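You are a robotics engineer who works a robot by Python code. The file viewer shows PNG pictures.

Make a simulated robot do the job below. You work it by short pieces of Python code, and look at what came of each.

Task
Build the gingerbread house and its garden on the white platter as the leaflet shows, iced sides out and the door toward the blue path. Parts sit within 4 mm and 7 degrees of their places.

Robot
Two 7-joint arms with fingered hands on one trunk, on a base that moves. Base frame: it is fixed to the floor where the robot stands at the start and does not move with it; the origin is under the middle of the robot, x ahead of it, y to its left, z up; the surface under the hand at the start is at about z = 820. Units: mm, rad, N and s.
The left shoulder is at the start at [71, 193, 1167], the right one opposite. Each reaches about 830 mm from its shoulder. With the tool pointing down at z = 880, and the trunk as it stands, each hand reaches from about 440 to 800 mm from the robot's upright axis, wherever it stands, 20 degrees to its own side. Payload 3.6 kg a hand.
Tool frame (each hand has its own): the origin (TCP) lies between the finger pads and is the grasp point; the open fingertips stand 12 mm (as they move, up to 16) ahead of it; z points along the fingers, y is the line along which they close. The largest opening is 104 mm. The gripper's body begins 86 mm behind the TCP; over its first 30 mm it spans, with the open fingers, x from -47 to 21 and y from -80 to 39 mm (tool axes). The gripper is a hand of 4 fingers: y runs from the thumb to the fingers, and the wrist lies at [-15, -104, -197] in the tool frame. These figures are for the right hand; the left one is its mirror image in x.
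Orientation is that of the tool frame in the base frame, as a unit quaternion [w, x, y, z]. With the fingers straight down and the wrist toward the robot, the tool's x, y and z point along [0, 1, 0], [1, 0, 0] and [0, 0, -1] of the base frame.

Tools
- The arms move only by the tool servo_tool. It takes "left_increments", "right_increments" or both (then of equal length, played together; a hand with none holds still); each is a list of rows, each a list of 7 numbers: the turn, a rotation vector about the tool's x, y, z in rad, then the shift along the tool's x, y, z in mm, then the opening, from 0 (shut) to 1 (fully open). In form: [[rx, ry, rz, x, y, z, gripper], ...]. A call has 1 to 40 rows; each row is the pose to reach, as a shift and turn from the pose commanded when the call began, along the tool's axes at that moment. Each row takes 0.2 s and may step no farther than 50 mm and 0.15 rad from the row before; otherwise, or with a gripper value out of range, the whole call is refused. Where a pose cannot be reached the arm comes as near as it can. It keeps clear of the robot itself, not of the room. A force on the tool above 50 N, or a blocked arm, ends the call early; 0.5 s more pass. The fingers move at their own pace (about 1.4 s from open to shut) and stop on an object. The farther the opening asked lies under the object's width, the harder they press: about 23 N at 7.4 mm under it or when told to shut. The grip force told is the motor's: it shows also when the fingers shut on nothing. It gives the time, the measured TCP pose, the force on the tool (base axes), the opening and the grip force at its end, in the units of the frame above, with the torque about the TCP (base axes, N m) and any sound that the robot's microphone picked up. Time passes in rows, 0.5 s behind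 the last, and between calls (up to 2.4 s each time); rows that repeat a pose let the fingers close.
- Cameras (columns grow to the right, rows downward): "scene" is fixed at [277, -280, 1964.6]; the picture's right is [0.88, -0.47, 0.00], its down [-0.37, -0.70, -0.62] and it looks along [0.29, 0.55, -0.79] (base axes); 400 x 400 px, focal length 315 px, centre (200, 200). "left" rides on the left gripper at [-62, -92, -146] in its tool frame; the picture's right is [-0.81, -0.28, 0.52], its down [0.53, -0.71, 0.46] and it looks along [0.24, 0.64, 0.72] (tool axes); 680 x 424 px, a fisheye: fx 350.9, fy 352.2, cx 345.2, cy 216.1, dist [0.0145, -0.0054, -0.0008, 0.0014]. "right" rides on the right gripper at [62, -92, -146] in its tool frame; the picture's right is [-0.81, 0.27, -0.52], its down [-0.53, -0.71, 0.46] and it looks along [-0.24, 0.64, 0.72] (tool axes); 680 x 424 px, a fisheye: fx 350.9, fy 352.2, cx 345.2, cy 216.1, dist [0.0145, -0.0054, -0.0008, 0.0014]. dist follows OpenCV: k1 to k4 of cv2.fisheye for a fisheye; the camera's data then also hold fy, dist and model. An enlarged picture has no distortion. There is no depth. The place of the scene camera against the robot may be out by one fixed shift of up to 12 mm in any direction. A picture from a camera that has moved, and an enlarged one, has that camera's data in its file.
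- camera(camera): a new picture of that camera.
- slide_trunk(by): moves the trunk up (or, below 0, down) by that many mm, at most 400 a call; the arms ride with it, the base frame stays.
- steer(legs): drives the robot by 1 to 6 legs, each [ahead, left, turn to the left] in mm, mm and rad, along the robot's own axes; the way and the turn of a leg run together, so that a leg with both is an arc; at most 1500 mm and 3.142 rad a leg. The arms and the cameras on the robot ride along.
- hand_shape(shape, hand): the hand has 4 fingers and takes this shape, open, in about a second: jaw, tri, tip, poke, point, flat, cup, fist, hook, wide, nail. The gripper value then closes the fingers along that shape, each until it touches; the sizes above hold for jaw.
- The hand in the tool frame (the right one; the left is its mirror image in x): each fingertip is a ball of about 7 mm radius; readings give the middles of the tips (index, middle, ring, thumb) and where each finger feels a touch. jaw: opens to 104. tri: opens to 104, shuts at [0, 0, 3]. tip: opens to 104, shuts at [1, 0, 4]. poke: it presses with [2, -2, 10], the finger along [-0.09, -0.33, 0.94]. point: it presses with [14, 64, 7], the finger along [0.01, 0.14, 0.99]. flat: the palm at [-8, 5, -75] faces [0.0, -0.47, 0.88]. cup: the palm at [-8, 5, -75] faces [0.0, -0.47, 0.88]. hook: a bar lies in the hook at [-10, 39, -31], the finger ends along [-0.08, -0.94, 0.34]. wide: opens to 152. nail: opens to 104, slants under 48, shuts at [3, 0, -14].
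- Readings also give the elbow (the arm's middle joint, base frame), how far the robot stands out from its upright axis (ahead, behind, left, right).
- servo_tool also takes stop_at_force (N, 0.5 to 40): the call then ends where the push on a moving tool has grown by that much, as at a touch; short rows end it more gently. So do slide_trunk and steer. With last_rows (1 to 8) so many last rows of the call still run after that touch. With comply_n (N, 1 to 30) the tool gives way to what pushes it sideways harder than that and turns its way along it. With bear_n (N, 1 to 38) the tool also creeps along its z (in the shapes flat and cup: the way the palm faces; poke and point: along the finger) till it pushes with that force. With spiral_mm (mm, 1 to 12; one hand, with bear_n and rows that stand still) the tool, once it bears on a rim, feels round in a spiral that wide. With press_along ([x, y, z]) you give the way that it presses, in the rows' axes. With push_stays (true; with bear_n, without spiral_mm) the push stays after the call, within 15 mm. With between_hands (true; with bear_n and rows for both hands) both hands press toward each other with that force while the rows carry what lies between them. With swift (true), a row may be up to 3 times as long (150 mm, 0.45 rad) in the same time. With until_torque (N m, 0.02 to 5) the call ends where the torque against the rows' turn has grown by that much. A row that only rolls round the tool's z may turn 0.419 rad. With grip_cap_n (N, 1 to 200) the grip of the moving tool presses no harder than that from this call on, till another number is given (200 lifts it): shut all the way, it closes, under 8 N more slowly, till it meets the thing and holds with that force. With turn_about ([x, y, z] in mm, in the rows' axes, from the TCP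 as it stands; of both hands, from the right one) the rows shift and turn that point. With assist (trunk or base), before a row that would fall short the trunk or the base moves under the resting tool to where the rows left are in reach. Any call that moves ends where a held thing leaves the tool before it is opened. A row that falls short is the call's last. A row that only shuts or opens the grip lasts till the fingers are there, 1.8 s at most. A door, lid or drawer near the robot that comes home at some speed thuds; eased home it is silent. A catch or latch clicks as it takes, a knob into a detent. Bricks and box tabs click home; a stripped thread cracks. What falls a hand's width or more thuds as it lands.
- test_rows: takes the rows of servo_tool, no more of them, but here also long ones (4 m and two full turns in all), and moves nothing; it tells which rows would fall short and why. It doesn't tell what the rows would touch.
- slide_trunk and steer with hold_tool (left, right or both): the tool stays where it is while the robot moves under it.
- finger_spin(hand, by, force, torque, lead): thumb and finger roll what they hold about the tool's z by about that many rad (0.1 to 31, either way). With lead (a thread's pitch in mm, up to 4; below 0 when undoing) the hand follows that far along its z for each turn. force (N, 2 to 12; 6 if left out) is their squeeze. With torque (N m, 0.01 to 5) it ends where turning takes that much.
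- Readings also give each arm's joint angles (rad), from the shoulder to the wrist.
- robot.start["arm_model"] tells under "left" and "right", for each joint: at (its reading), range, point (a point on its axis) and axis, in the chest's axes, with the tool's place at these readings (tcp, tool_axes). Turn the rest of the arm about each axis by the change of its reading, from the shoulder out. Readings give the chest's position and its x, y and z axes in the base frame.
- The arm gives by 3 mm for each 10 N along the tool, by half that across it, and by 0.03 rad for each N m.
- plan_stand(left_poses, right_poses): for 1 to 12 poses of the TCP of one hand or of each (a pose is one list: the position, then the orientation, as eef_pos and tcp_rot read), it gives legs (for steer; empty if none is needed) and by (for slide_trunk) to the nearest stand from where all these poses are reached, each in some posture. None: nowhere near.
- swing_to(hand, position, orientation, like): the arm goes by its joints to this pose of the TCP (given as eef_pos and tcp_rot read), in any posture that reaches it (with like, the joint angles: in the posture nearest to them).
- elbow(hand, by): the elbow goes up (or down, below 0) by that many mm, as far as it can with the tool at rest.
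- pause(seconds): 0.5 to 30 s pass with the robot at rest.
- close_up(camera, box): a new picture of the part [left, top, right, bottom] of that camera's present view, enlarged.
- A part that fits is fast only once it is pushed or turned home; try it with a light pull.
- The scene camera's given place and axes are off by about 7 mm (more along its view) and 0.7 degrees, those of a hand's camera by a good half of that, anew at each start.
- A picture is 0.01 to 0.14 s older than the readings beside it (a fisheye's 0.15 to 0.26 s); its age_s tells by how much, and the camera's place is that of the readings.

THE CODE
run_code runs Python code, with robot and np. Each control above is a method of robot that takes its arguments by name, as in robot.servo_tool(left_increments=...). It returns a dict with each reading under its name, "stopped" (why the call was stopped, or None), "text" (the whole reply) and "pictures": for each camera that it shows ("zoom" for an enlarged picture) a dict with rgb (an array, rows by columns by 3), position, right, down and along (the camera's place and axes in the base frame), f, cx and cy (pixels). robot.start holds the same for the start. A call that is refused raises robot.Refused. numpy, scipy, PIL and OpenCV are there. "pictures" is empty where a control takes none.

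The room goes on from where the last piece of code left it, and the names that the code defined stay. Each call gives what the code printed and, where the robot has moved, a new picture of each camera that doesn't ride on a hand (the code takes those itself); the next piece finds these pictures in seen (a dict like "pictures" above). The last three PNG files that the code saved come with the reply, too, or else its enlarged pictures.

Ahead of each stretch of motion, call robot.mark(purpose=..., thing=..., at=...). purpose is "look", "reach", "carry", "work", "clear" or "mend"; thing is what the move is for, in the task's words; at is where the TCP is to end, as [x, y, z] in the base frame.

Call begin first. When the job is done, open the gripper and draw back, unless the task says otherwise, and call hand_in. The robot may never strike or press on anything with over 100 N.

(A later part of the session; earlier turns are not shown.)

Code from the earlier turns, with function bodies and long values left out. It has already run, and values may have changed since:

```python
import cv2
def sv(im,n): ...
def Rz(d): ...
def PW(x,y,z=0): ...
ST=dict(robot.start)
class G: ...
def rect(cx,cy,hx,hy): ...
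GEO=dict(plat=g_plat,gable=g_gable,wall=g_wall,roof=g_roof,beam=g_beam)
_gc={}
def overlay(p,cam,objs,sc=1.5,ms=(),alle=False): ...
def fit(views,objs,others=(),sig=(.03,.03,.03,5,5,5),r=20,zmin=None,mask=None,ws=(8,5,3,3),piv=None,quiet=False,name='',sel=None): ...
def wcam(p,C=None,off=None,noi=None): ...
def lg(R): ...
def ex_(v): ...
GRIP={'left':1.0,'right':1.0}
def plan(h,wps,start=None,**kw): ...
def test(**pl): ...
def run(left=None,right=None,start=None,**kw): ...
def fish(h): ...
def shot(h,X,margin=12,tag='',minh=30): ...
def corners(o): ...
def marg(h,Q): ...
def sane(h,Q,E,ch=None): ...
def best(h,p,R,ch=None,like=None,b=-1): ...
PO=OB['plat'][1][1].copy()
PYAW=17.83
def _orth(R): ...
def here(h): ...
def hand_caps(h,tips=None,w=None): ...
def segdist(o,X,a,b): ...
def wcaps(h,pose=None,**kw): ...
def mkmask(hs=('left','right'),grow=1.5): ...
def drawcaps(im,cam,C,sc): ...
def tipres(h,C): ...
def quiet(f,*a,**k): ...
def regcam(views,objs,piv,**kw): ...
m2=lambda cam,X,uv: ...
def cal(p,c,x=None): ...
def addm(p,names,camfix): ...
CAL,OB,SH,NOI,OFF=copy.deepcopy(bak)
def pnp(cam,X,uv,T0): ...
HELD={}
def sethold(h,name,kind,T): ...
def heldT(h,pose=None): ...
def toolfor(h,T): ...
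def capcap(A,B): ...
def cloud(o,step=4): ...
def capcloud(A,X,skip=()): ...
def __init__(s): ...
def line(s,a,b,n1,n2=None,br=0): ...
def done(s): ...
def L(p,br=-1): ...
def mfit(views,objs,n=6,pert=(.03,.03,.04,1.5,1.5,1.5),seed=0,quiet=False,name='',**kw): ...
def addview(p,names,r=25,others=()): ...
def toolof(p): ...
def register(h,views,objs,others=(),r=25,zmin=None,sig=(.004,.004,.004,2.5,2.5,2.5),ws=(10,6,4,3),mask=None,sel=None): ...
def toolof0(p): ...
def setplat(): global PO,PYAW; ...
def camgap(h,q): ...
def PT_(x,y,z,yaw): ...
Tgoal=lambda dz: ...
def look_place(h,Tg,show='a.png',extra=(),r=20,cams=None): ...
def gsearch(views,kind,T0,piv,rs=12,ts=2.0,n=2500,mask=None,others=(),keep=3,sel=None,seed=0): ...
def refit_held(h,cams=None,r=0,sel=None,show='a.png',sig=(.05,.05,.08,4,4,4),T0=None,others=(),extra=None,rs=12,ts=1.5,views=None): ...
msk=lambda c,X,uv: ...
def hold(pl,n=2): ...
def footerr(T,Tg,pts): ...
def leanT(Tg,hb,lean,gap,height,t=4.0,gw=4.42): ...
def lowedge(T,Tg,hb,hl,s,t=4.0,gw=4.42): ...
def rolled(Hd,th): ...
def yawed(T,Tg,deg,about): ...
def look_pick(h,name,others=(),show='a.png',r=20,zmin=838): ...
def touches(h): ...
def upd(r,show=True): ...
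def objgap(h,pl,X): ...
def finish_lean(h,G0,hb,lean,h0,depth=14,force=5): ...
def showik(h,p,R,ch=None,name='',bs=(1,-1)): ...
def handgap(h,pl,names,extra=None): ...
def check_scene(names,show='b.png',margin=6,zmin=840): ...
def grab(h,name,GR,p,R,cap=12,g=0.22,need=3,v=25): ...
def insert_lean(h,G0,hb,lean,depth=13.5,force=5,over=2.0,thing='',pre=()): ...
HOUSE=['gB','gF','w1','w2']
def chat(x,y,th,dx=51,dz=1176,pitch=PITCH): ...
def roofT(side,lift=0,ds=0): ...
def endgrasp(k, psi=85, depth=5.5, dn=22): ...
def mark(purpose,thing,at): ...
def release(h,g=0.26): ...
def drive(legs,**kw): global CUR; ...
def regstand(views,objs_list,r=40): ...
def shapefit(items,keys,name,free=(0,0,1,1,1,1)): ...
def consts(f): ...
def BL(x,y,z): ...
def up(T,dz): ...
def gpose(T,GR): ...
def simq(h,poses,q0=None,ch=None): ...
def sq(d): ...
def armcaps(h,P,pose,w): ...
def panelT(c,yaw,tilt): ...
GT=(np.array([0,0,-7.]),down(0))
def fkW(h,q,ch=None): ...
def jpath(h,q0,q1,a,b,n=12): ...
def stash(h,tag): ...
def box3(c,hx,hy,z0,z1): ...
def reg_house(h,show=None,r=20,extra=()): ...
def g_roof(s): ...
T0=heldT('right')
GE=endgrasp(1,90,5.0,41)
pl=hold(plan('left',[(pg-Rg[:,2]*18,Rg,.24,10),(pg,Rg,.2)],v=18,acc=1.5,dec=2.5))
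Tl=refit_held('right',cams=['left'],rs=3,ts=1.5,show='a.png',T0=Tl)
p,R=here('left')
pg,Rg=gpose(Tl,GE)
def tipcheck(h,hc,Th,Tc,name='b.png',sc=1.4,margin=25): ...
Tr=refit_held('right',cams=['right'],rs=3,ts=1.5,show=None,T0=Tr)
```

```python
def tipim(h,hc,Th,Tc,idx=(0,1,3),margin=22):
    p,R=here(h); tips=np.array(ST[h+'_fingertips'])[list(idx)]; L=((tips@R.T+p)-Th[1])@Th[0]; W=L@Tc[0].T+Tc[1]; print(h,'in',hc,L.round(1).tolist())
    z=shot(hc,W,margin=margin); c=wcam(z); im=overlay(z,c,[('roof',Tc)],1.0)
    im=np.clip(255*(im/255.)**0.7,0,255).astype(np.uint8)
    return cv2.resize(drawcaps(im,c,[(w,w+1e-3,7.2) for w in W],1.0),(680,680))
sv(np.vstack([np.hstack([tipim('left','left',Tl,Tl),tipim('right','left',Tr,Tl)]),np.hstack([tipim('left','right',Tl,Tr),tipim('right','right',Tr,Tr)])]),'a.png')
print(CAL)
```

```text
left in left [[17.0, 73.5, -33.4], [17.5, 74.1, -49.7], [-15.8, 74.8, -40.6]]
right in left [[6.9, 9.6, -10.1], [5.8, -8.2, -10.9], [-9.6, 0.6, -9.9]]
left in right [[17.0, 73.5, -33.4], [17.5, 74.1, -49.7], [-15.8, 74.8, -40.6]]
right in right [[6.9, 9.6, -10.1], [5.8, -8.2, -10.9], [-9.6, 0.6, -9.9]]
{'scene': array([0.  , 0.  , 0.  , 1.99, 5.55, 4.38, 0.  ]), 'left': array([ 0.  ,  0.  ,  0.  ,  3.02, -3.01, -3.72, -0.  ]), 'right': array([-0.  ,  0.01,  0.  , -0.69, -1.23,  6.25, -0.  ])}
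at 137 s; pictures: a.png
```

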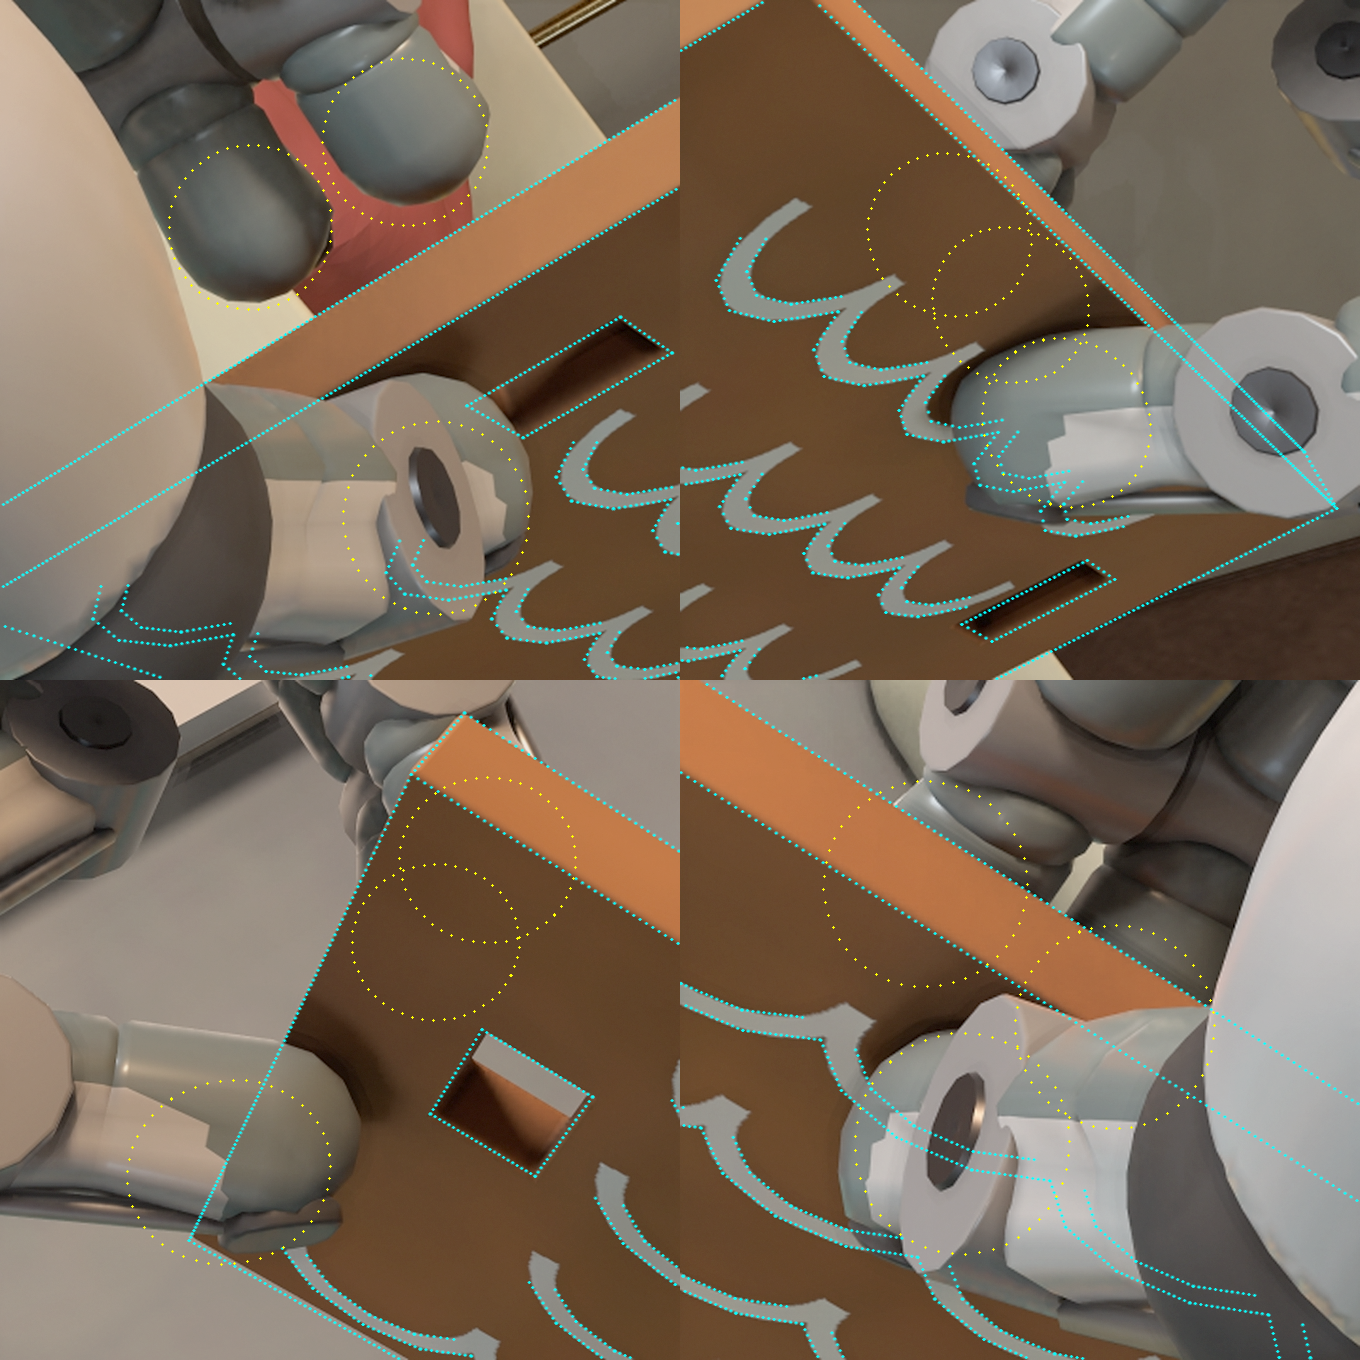

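```python
r=upd(robot.servo_tool(left_increments=[[0,0,0,0.3,-0.9,1.1,0.2],[0,0,0,0.3,-0.9,1.1,0.0]],grip_cap_n=22)); GRIP['left']=0.0
for k in('left_touch','left_fingertips','left_gripper_width','left_grip_force','left_contact_force','right_contact_force','right_touch','clock'): print(k,r.get(k))
Tl=refit_held('right',cams=['left'],rs=4,ts=1.5,show='a.png',T0=Tl)
p,R=here('left'); print('panel end edge in left tool',((Tl[0]@np.array([0,78.05,-41])+Tl[1])-p)@R,np.degrees(lg(R.T@gpose(Tl,GE)[1])))
```

```text
left_touch [[-8.3, 3.0, 4.4], [10.5, 1.8, 4.1], None, [0.4, -3.8, 3.5]]
left_fingertips [[-8.6, 7.5, 3.7], [10.2, 6.9, 4.1], [25.2, -7.4, -59.7], [-0.5, -8.8, 2.1]]
left_gripper_width 1.0
left_grip_force 21.5
left_contact_force [-0.2, 0.2, 0.4]
right_contact_force [-0.4, 0.9, -1.8]
right_touch [[8.7, 2.7, 3.8], [-9.6, 1.7, 4.4], None, [0.1, -5.2, 3.3]]
clock 139.0
fit held r1 n 356 of 362 med 0.33 inl 0.90 rot [ 0.  0. -0.] t [ 0. -0. -0.] sd [0.09 0.14 0.07] [0.47 0.27 0.16]
   in tool [-1.38  3.4  -6.66] turned in hand by [ 2.84 -0.15  1.47] world [ 720.68  270.15 1038.3 ] [-0.27  5.24 31.61]
panel end edge in left tool [ 1.16 -0.13 -1.71] [ 1.55 -0.17 -2.69]
at 139 s; pictures: scene, a.png
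```

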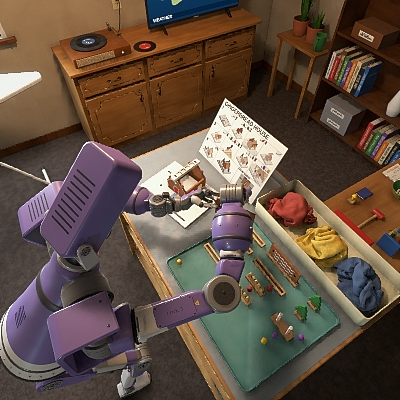

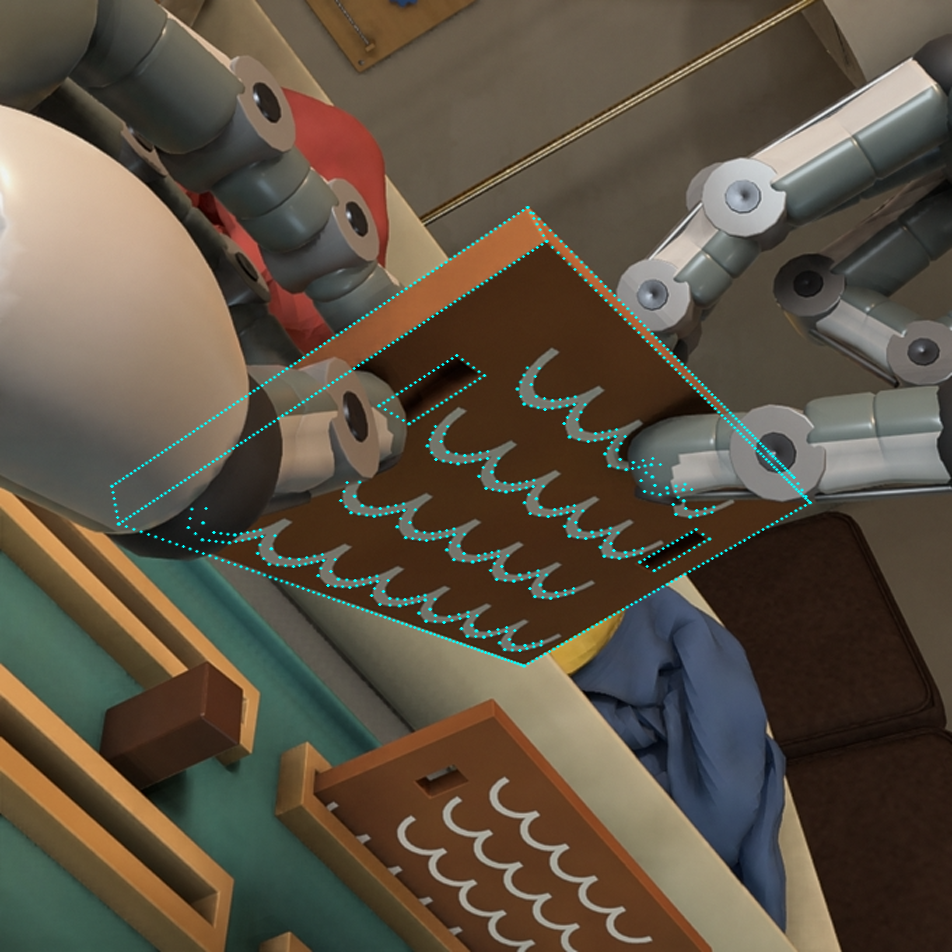

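```python
sethold('left','r1','roof',Tl)
release('right',0.3)
print(HELD.keys(),ST['left_touch'],ST['left_contact_force'],ST['left_ft_torque'])
T=refit_held('left',cams=['left'],rs=8,ts=1.5,show='a.png')
def inhand(h,GR):
    p,R=here(h); T=heldT(h); k=np.sign(GR[0][1]); print('end edge in tool',((T[0]@np.array([0,k*78.05,GR[0][2]])+T[1])-p)@R,'turn',np.degrees(lg(R.T@gpose(T,GR)[1])))
inhand('left',GE)
```

```text
released: w 28.1 touch None F [0.9, 0.3, 0.2]
dict_keys(['left']) [[-7.9, 2.6, 4.4], [9.2, 2.2, 2.9], None, [0.6, -5.1, 3.3]] [-0.6, -0.2, -0.3] [0.05, 0.01, 0.0]
fit held r1 n 344 of 350 med 0.31 inl 0.92 rot [0.   0.01 0.  ] t [-0.01  0.01  0.  ] sd [0.09 0.15 0.08] [0.45 0.27 0.17]
   in tool [-35.45  -2.95  79.44] turned in hand by [1.62 4.29 0.83] world [ 719.67  265.92 1033.34] [ 4.1   4.59 30.1 ]
end edge in tool [-0.18  0.02 -1.31] turn [ 3.07  4.17 -1.92]
at 141 s; pictures: scene, a.png
```

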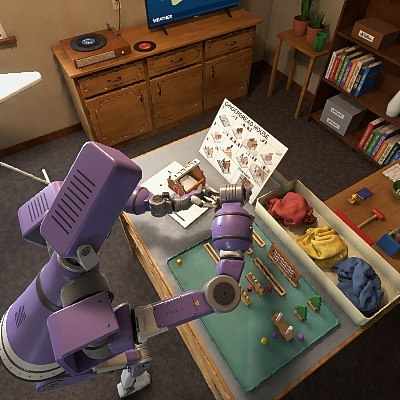

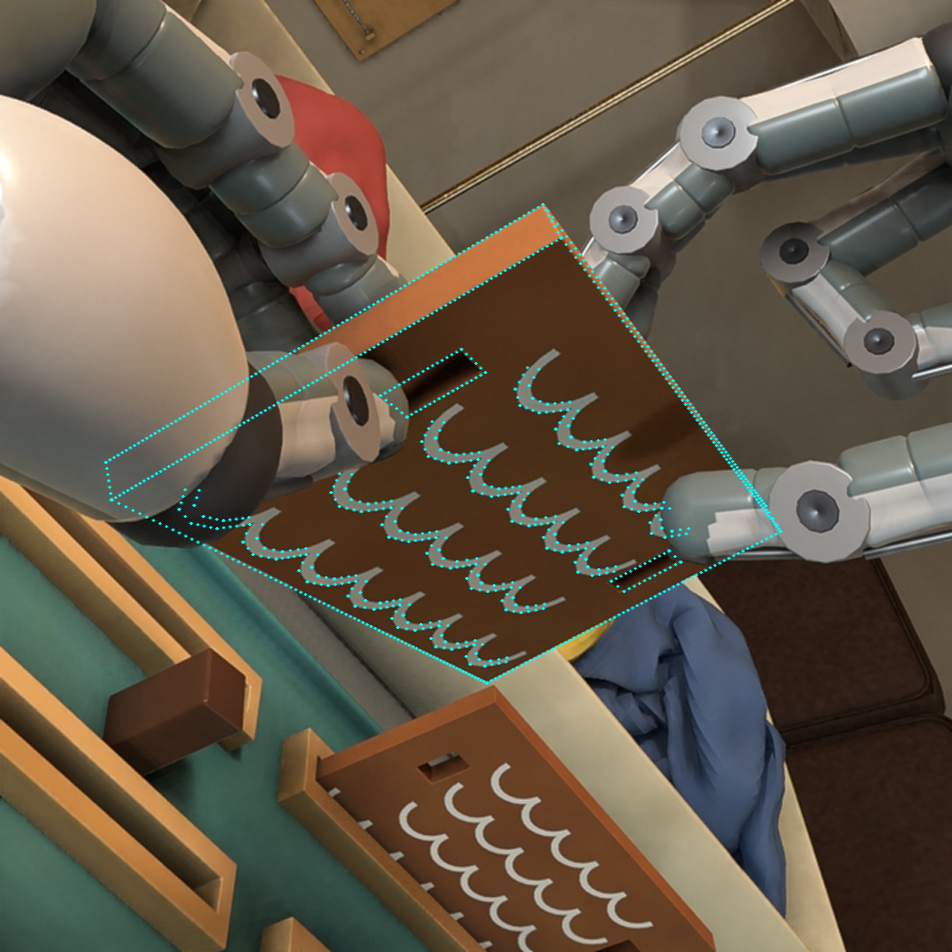

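```python
GE2=(GE[0],GE[1]@ex_(np.radians([0,-4,0])))
pf,Rf=gpose(roofT(-1,42),GE2); nrm=-roofT(-1)[0][:,0]; print(nrm)
pL,RL_=here('left'); pR,RR_=here('right')
mid=(pf+nrm*38+[-12,-25,8])
plL=[(pL,RL_,0)]*2+hold(plan('left',[(mid,ex_(lg(Rf@RL_.T)*0.9)@RL_,0,35),(pf,Rf,0)],v=30,w=.11,acc=3,dec=3.5))
p2,R2=gpose(OB['r2'][1],GT)
plR=hold(plan('right',[(pR+[0,0,32],RR_,.3,18),(p2+[-15,25,95],R2,.28,50),(p2+[0,0,32],R2,.25)],v=32))
a=simq('left',plL); print(len(plL),sq(a)); r=simq('right',plR); print(len(plR),sq(r))
XH=np.vstack([cloud(OB[n],4) for n in HOUSE])
print('panel-house',objgap('left',plL,XH)); print('hand-house',handgap('left',plL,HOUSE))
print('panel xmax',[round(corners(('roof',heldT('left',ps)))[:,0].max()) for ps in plL])
print('panel-right',[capcloud(wcaps('right',plR[min(i,len(plR)-1)],w=28),cloud(('roof',heldT('left',ps)),6))[0] for i,ps in enumerate(plL)])
print('arms',[capcap(armcaps('left',a['P'][i],plL[i],5),armcaps('right',r['P'][min(i,len(plR)-1)],plR[min(i,len(plR)-1)],28))[0] for i in range(0,len(plL),3)])
print([P[3].round().tolist() for P in a['P'][::4]],[P[5].round().tolist() for P in a['P'][::4]])
t=test(left=plL,right=plR)
```

```text
[ 0.21 -0.67  0.71]
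22 q [ 0.57 -0.03 -0.18  2.1   2.21  1.39 -0.09] err 0.1 marg 0.28 step 0.37 cam 93 q6 0.62 elb 854 ext (317, 362)
15 q [ 2.08  0.49 -1.72  1.05 -1.87  0.9  -2.49] err 0.0 marg 0.33 step 0.19 cam 93 q6 0.9 elb 1160 ext (508, 548)
panel-house [198, 198, 196, 192, 186, 179, 171, 164, 157, 151, 143, 133, 124, 115, 105, 92, 67, 47, 35, 31, 31, 31]
hand-house [109, 109, 109, 106, 101, 97, 95, 95, 95, 95, 90, 84, 79, 75, 72, 65, 45, 28, 20, 16, 16, 16]
panel xmax [761, 761, 763, 766, 772, 778, 784, 787, 790, 792, 792, 791, 788, 787, 785, 783, 782, 783, 784, 784, 784, 784]
panel-right [7.3, 18.6, 12.4, 0.8, 14.4, 59.0, 104.2, 146.2, 184.7, 216.0, 233.5, 249.4, 267.2, 285.1, 301.8, 321.2, 346.8, 366.1, 377.1, 380.7, 380.7, 380.7]
arms [54.4, 124.0, 218.7, 260.5, 265.2, 265.2, 265.0, 264.8]
[[299.0, 662.0, 1030.0], [305.0, 663.0, 1040.0], [298.0, 640.0, 995.0], [223.0, 508.0, 871.0], [219.0, 409.0, 854.0], [218.0, 397.0, 854.0]] [[482.0, 441.0, 988.0], [462.0, 427.0, 982.0], [430.0, 383.0, 979.0], [426.0, 342.0, 993.0], [453.0, 333.0, 1006.0], [467.0, 352.0, 995.0]]
every row is in reach
at 141 s; pictures: scene
```

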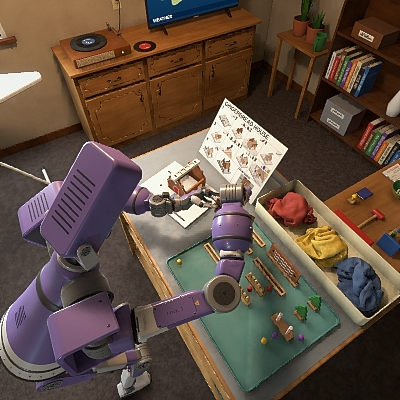

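```python
plR=hold(plan('right',[(pR+[0,0,42],RR_,.3,16),(pR+[45,-140,30],ex_(lg(R2@RR_.T)*.6)@RR_,.3,55),(p2+[-4,8,75],R2,.27,25),(p2+[0,0,32],R2,.25)],v=30))
g=[capcloud(wcaps('right',plR[min(i,len(plR)-1)],w=28),cloud(('roof',heldT('left',ps)),6))[0] for i,ps in enumerate(plL)]; print(g,len(plR))
assert min(g[1:])>12
mark('carry','roof panel',gpose(roofT(-1),GE2)[0])
run(left=plL,right=plR)
a=fish('left');b=fish('right'); sv(np.vstack([a['rgb'],b['rgb']]),'b.png')
T=refit_held('left',cams=['left'],rs=14,ts=1.5,show='a.png'); inhand('left',GE)
```

```text
[7.3, 21.1, 29.2, 25.9, 28.8, 65.0, 107.9, 148.8, 180.3, 213.0, 243.1, 255.1, 268.6, 285.1, 301.8, 321.2, 346.8, 366.1, 377.1, 380.7, 380.7, 380.7] 16
t 145.1 rows 22 stopped: None left_mean force: [0.2, -0.19, 0.07] | left_touch: [[-7.4, -0.2, 2.5], [8.0, 3.1, 3.7], -, [0.9, -5.7, 2.5]] | right_mean force: [-0.74, 0.1, -0.25] | left joints allow a turn about the tool's z of: [4.189, -0.698] | right joints allow a turn about the tool's z of: [1.047, -0.175]
left pos [626.53 498.92 941.96] F [0.2, 1.2, -0.8] T [-0.01, 0.03, -0.01] w 1.4 gf 22.0 q [ 0.67  0.27 -0.41  2.1   2.36  1.64  0.14] elb [241.5, 483.3, 869.8]
   off target [ 1.56 -2.35  0.63] [-0.01 -0.15 -0.06]
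right pos [818.99  54.55 930.49] F [0.2, -0.2, 0.6] T [0.0, 0.01, 0.02] w 24.7 gf 0.1 q [ 1.87  0.46 -1.29  1.02 -2.14  1.06 -2.6 ] elb [456.0, -89.2, 1111.6]
   off target [ 1.18  2.1  -0.87] [ 0.08 -0.12 -0.21]
fit held r1 n 364 of 364 med 0.38 inl 0.91 rot [-0.   -0.02 -0.01] t [-0.03 -0.01 -0.  ] sd [0.13 0.08 0.06] [0.51 0.3  0.26]
   in tool [-37.81  -5.48  77.75] turned in hand by [-4.49 -2.63 11.36] world [689.84 546.91 976.5 ] [ -0.58  35.81 110.28]
end edge in tool [ 0.46 -1.48 -1.58] turn [-1.8   1.75  9.33]
at 145 s; pictures: scene, b.png, a.png
```

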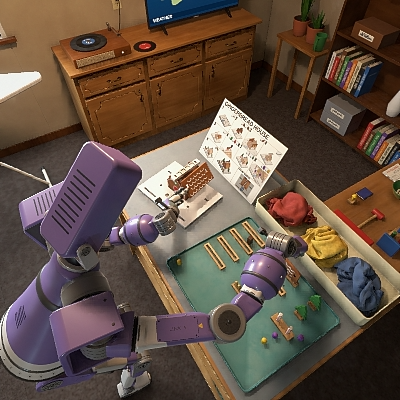

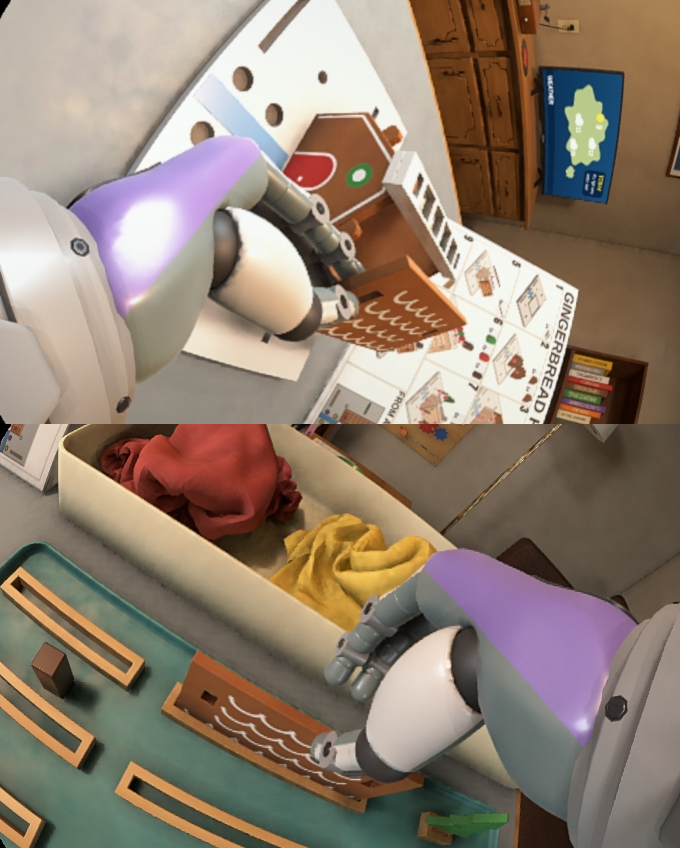

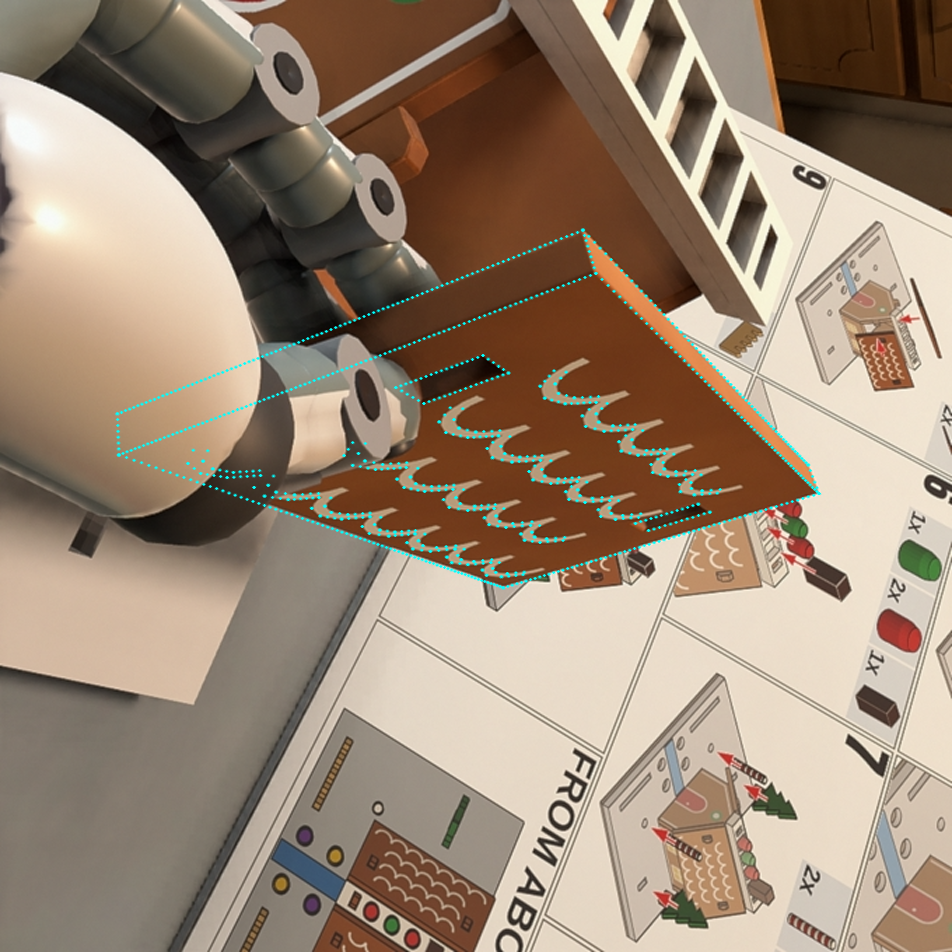

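```python
def rooferr(side,T):
    G=roofT(side); out=[]
    for k in(-1,1):
        hpt=T[0]@np.array([3.5,k*60.13,-SH['r_hz']])+T[1]; g=G[0]@np.array([3.5,k*60.13,-SH['r_hz']])+G[1]; e=(hpt-g)@G[0]
        print('  hole at x\'=%.0f: lift %.1f, toward back %.2f, up the slope %.2f'%(((g-PO)@Rz(PYAW))[0],-e[0],((hpt-g)@Rz(PYAW))[0],e[2]))
    print('  rot (normal, long, slope axes)',np.degrees(lg(G[0].T@T[0])))
def look_roof(side,GR,rs=4,show=('a.png','b.png')):
    reg_house('left',None,r=12); T=refit_held('left',cams=['left'],rs=rs,ts=1.0,show=show[0],extra=[OB[n] for n in HOUSE]); inhand('left',GR); rooferr(side,T); return T
T=look_roof(-1,GE)
mk=mkmask(); Hb=('roof',T); ims=[]
for n in('gF','beam'):
    z=shot('left',corners(OB[n]),margin=8,tag='tab'); c=wcam(z); piv=PW(-60.14,0,-5) if n=='gF' else OB[n][1][1]
    ob=fit([(z,c)],[OB[n]],others=[Hb]+[OB[k] for k in HOUSE if k!=n],sig=(.01,.01,.004,.6,.6,.2),r=0,ws=(8,5,3),piv=piv,mask=mk,name=n)
    Tn=ob[0][1]; tab=Tn[0]@np.array([0,-36,28] if n=='gF' else [0,0,0])+Tn[1]; print(n,'at',(tab-PO)@Rz(PYAW))
    ims.append(cv2.resize(overlay(z,c,ob+[Hb],1.4),(952,952)))
sv(np.hstack(ims),'b.png')
```

```text
register left n 460 inl 0.96 hand is off its reading by [-1.49 -0.54 -1.33] [0.01 0.16 0.1 ]
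fit held r1 n 364 of 364 med 0.38 inl 0.90 rot [-0.  0.  0.] t [-0. -0. -0.] sd [0.13 0.08 0.06] [0.51 0.3  0.26]
   in tool [-37.79  -5.44  77.78] turned in hand by [-0.01  0.    0.01] world [688.38 546.5  974.97] [ -0.39  35.72 110.5 ]
end edge in tool [ 0.46 -1.45 -1.55] turn [-1.81  1.76  9.35]
  hole at x'=60: lift 41.8, toward back -1.52, up the slope 3.25
  hole at x'=-60: lift 45.9, toward back -1.34, up the slope -1.84
  rot (normal, long, slope axes) [-2.26 -9.28  2.17]
fit gF n 297 of 324 med 0.47 inl 0.81 rot [ 0.11 -0.21 -0.07] t [-0.17 -0.01 -0.1 ] sd [0.12 0.15 0.13] [0.22 0.26 0.16]
gF at [-60.72 -36.02  82.37]
fit beam n 509 of 512 med 0.22 inl 0.96 rot [-0.02  0.05 -0.07] t [-0.3  -0.3   0.22] sd [0.13 0.05 0.06] [0.2  0.19 0.11]
beam at [ -0.38   0.11 116.1 ]
at 145 s; pictures: a.png, b.png
```

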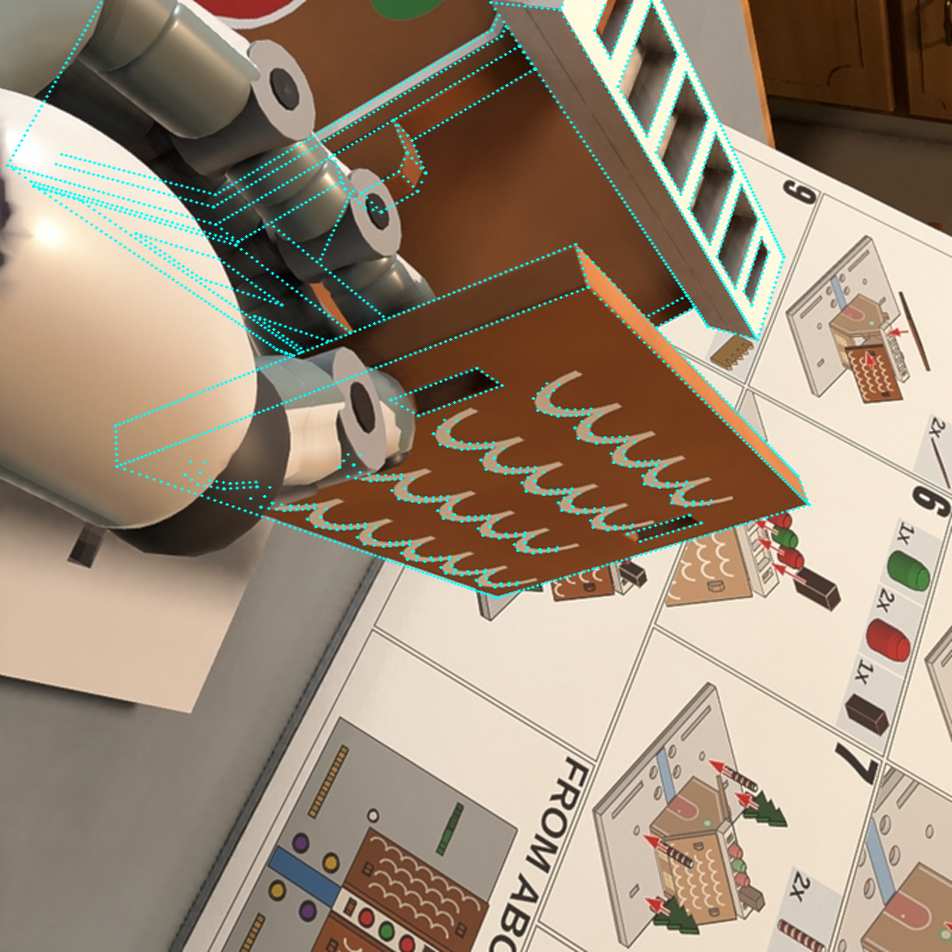

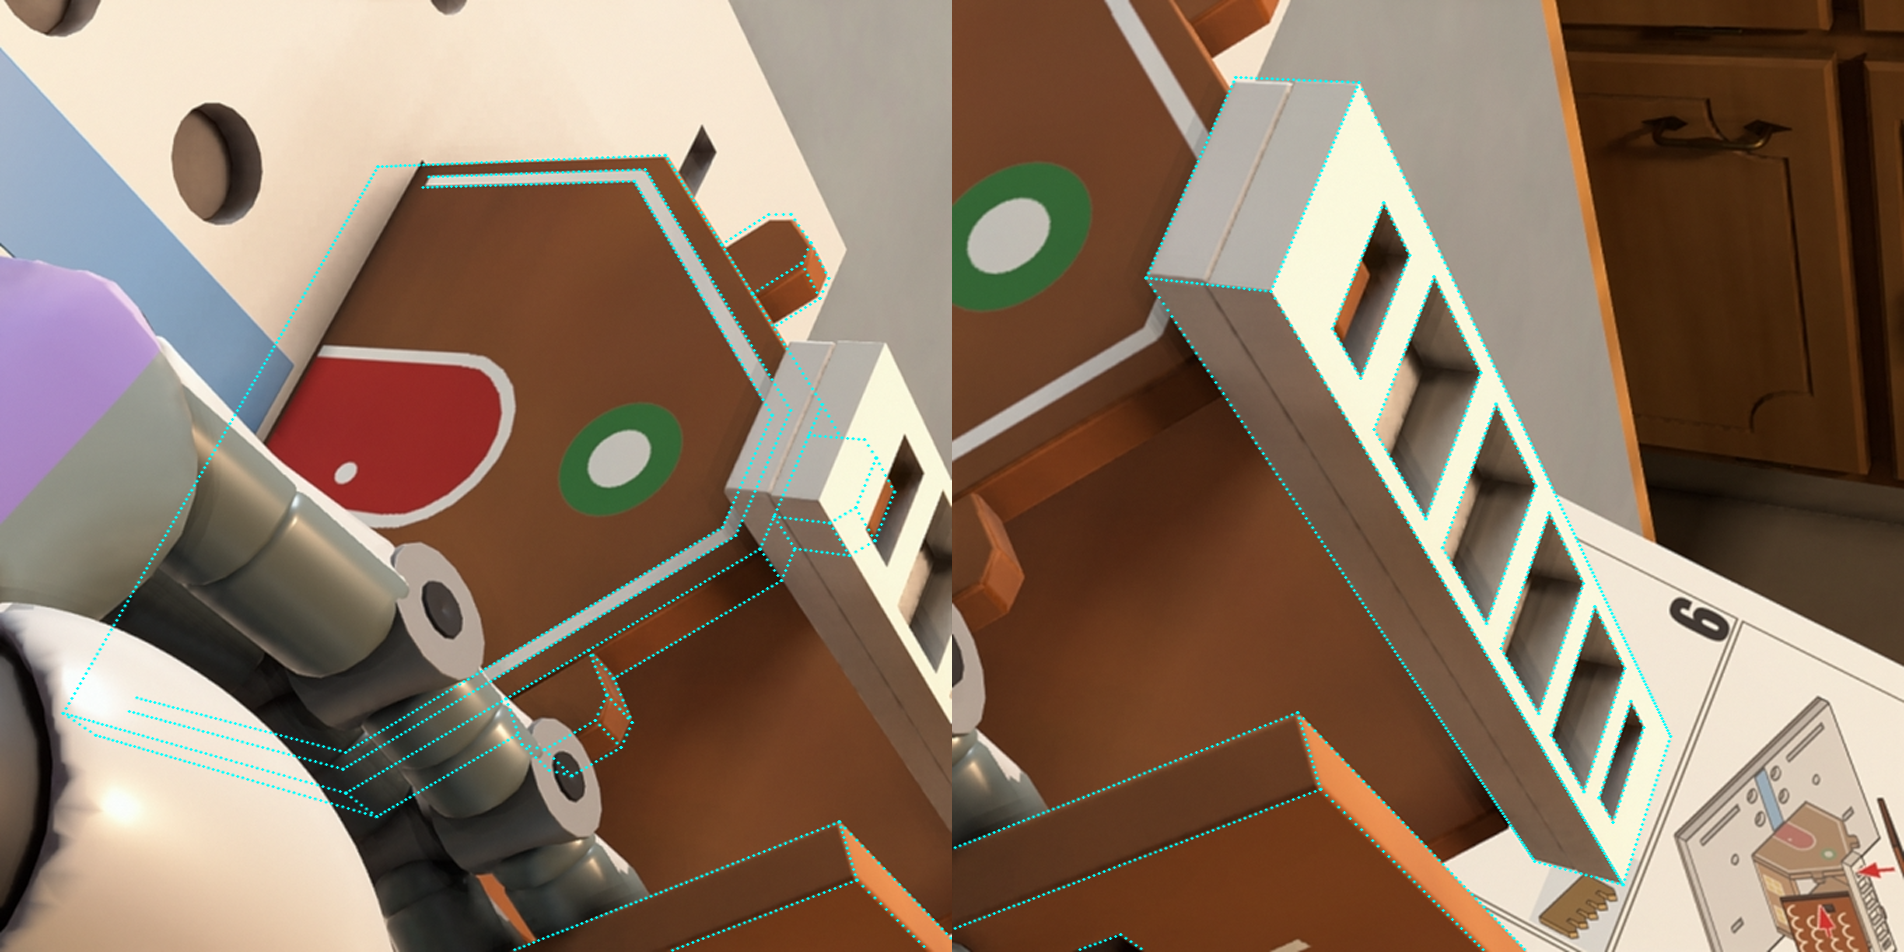

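```python
def RT(side,lift,dx=0,ds=0):
    T=roofT(side,lift,ds); return (T[0],T[1]+Rz(PYAW)@np.array([dx,0,0.]))
print(roofT(-1,0,1)[1]-roofT(-1)[1])
pg,Rg=toolfor('left',RT(-1,16,-0.9)); pm,Rm=toolfor('left',RT(-1,28,-1.6))
pl=hold(plan('left',[(pm,Rm,0,6),(pg,Rg,0)],v=9,w=.05,acc=1.5,dec=2))
print(len(pl),objgap('left',pl,XH)); print(sq(simq('left',pl)))
run(left=pl)
T=look_roof(-1,GE,rs=6)
```

```text
[ 0.21 -0.67 -0.71]
9 [28, 25, 22, 19, 13, 7, 5, 5, 5]
q [ 0.5  -0.01 -0.07  2.17  2.42  1.3  -0.07] err 0.0 marg 0.34 step 0.19 cam 93 q6 1.3 elb 851 ext (331, 348)
t 147.0 rows 9 stopped: None left_mean force: [-0.05, 0.18, 0.23] | left_touch: [[-8.8, 0.0, 2.8], [9.0, 1.8, 4.0], -, [0.4, -5.2, 2.0]] | right_mean force: [-0.28, -0.44, 0.01] | left joints allow a turn about the tool's z of: [4.363, -0.349]
left pos [618.04 520.96 922.75] F [-0.1, -0.8, 0.3] T [-0.03, 0.05, -0.04] w 1.3 gf 22.2 q [ 0.56  0.33 -0.28  2.17  2.55  1.52  0.23] elb [212.0, 503.0, 866.0]
   off target [-0.21  1.25  0.66] [-0.21 -0.17  0.01]
register left n 490 inl 0.94 hand is off its reading by [ 0.16 -0.68 -0.39] [0.03 0.12 0.09]
fit held r1 n 369 of 369 med 0.34 inl 0.90 rot [ 0.  0. -0.] t [-0. -0.  0.] sd [0.13 0.08 0.07] [0.51 0.23 0.28]
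   in tool [-38.89  -3.44  77.73] turned in hand by [-0.22 -0.32 -2.65] world [681.93 572.03 951.11] [  0.    47.85 107.99]
end edge in tool [-0.05 -1.55 -1.4 ] turn [-2.02  1.49  6.69]
  hole at x'=60: lift 14.7, toward back -0.70, up the slope 1.56
  hole at x'=-60: lift 15.3, toward back -0.70, up the slope 1.01
  rot (normal, long, slope axes) [-0.27  2.85  0.26]
at 147 s; pictures: scene, a.png
```

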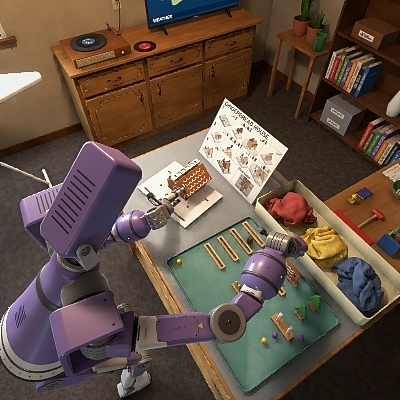

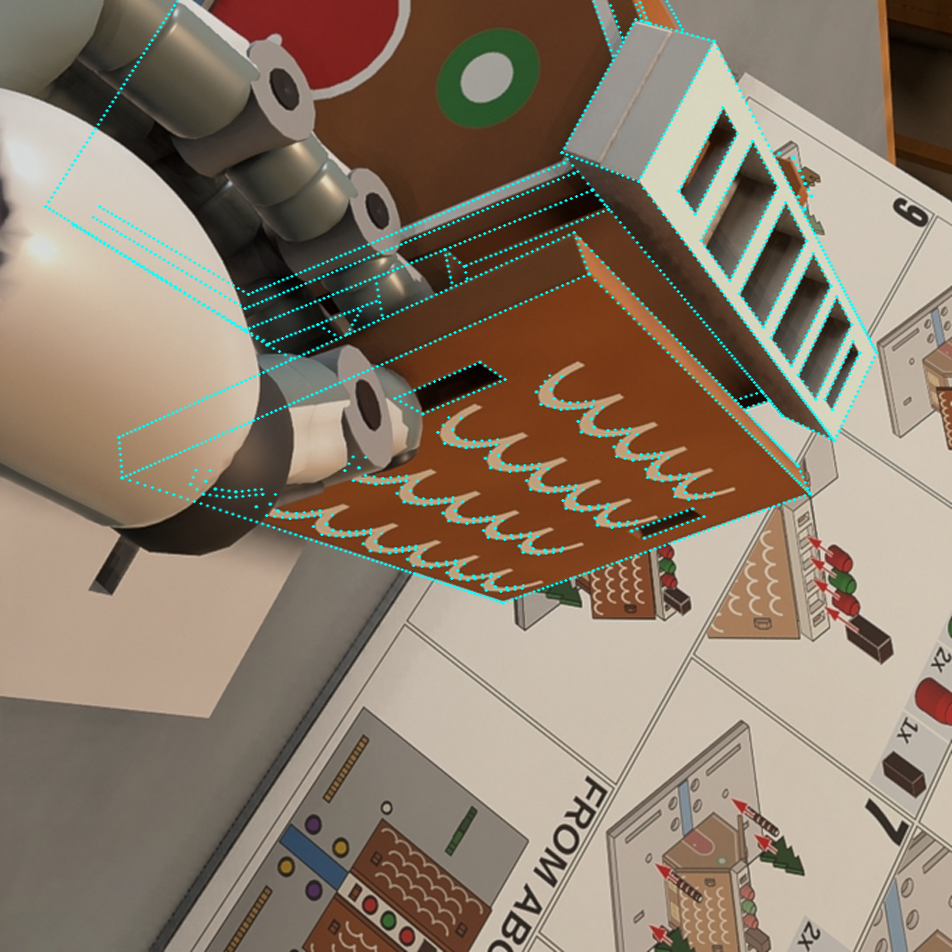

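```python
pl=[toolfor('left',RT(-1,l,-0.15))+(0.0,) for l in(14.3,13.5,12,10,7.5,5,2.5,0.5,-1,-2)]
r=run(left=pl,stop_at_force=3.0)
T=look_roof(-1,GE,rs=6)
```

```text
t 149.8 rows 10 stopped: stopped in row 10 (left hand): the force on the tool changed by as much as was asked; the commanded pose now lies on the row's line, as far along as the tool got left_touch: [[-8.7, -0.2, 3.4], [8.9, 1.7, 4.2], -, [-1.4, -5.4, 2.0]] | left joints allow a turn about the tool's z of: [4.363, -0.349] | stopped in row 10 (left hand): the force on the tool changed by as much as was asked; the commanded pose now lies on the row's line, as far along as the tool got
left pos [615.55 530.63 909.64] F [-0.1, 0.2, 1.2] T [0.06, -0.02, -0.02] w 0.6 gf 21.9 q [ 0.53  0.36 -0.28  2.15  2.54  1.47  0.24] elb [200.2, 512.6, 869.2]
   off target [ 0.46 -1.1   0.61] [-0.24 -0.13 -0.24]
register left n 466 inl 0.94 hand is off its reading by [-0.36 -0.14 -0.23] [0.05 0.05 0.02]
fit held r1 n 384 of 388 med 0.39 inl 0.97 rot [-0. -0. -0.] t [ 0.01  0.   -0.  ] sd [0.13 0.08 0.06] [0.47 0.22 0.26]
   in tool [-38.91  -5.93  78.03] turned in hand by [1.87 0.08 0.14] world [680.5  578.9  941.48] [ -2.03  44.99 104.75]
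end edge in tool [-0.2  -1.36 -1.05] turn [-0.14  1.47  6.85]
  hole at x'=60: lift 3.8, toward back -0.04, up the slope -0.46
  hole at x'=-60: lift -0.4, toward back 0.04, up the slope -0.45
  rot (normal, long, slope axes) [ 0.    0.02 -2.03]
at 150 s; pictures: scene, a.png
```

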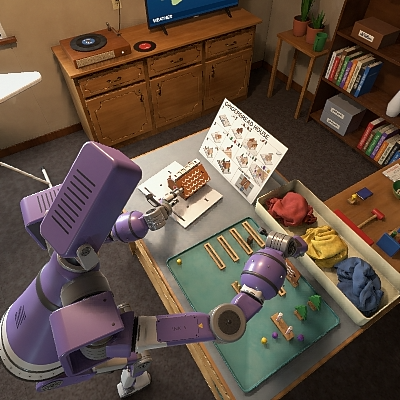

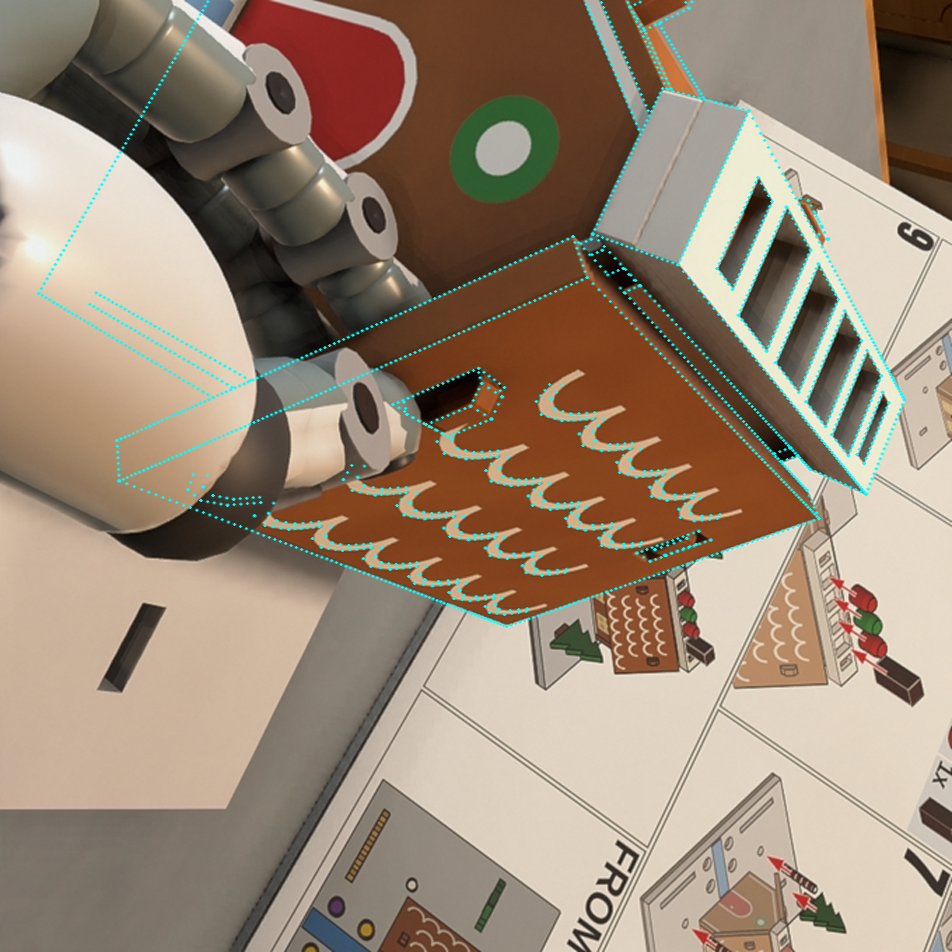

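```python
mark('clear','roof panel',here('left')[0]-here('left')[1][:,2]*50)
Tlast=heldT('left')
release('left',0.22)
reg_house('left',None,r=10,extra=[('roof',roofT(-1))])
z=shot('left',corners(('roof',roofT(-1))),margin=20); c=wcam(z)
ob=mfit([(z,c)],[('roof',roofT(-1))],mask=mkmask(),r=10,ws=(8,5,3),name='r1',n=4,pert=(.01,.01,.01,.6,.6,.6)); rooferr(-1,ob[0][1])
sv(overlay(z,c,ob+[OB[n] for n in HOUSE],1.4),'a.png')
```

```text
released: w 21.9 touch None F [-1.1, 0.7, 0.4]
register left n 459 inl 0.95 hand is off its reading by [-0.43 -0.   -0.42] [ 0.05 -0.02 -0.01]
fit r1 n 349 of 359 med 0.30 inl 0.93 rot [ 0. -0. -0.] t [ 0.03  0.01 -0.01] sd [0.14 0.08 0.07] [0.55 0.25 0.27]
  hole at x'=60: lift 0.4, toward back 0.38, up the slope -0.94
  hole at x'=-60: lift -0.7, toward back 0.39, up the slope -0.45
  rot (normal, long, slope axes) [ 0.23 -0.09 -0.49]
at 151 s; pictures: scene, a.png
```

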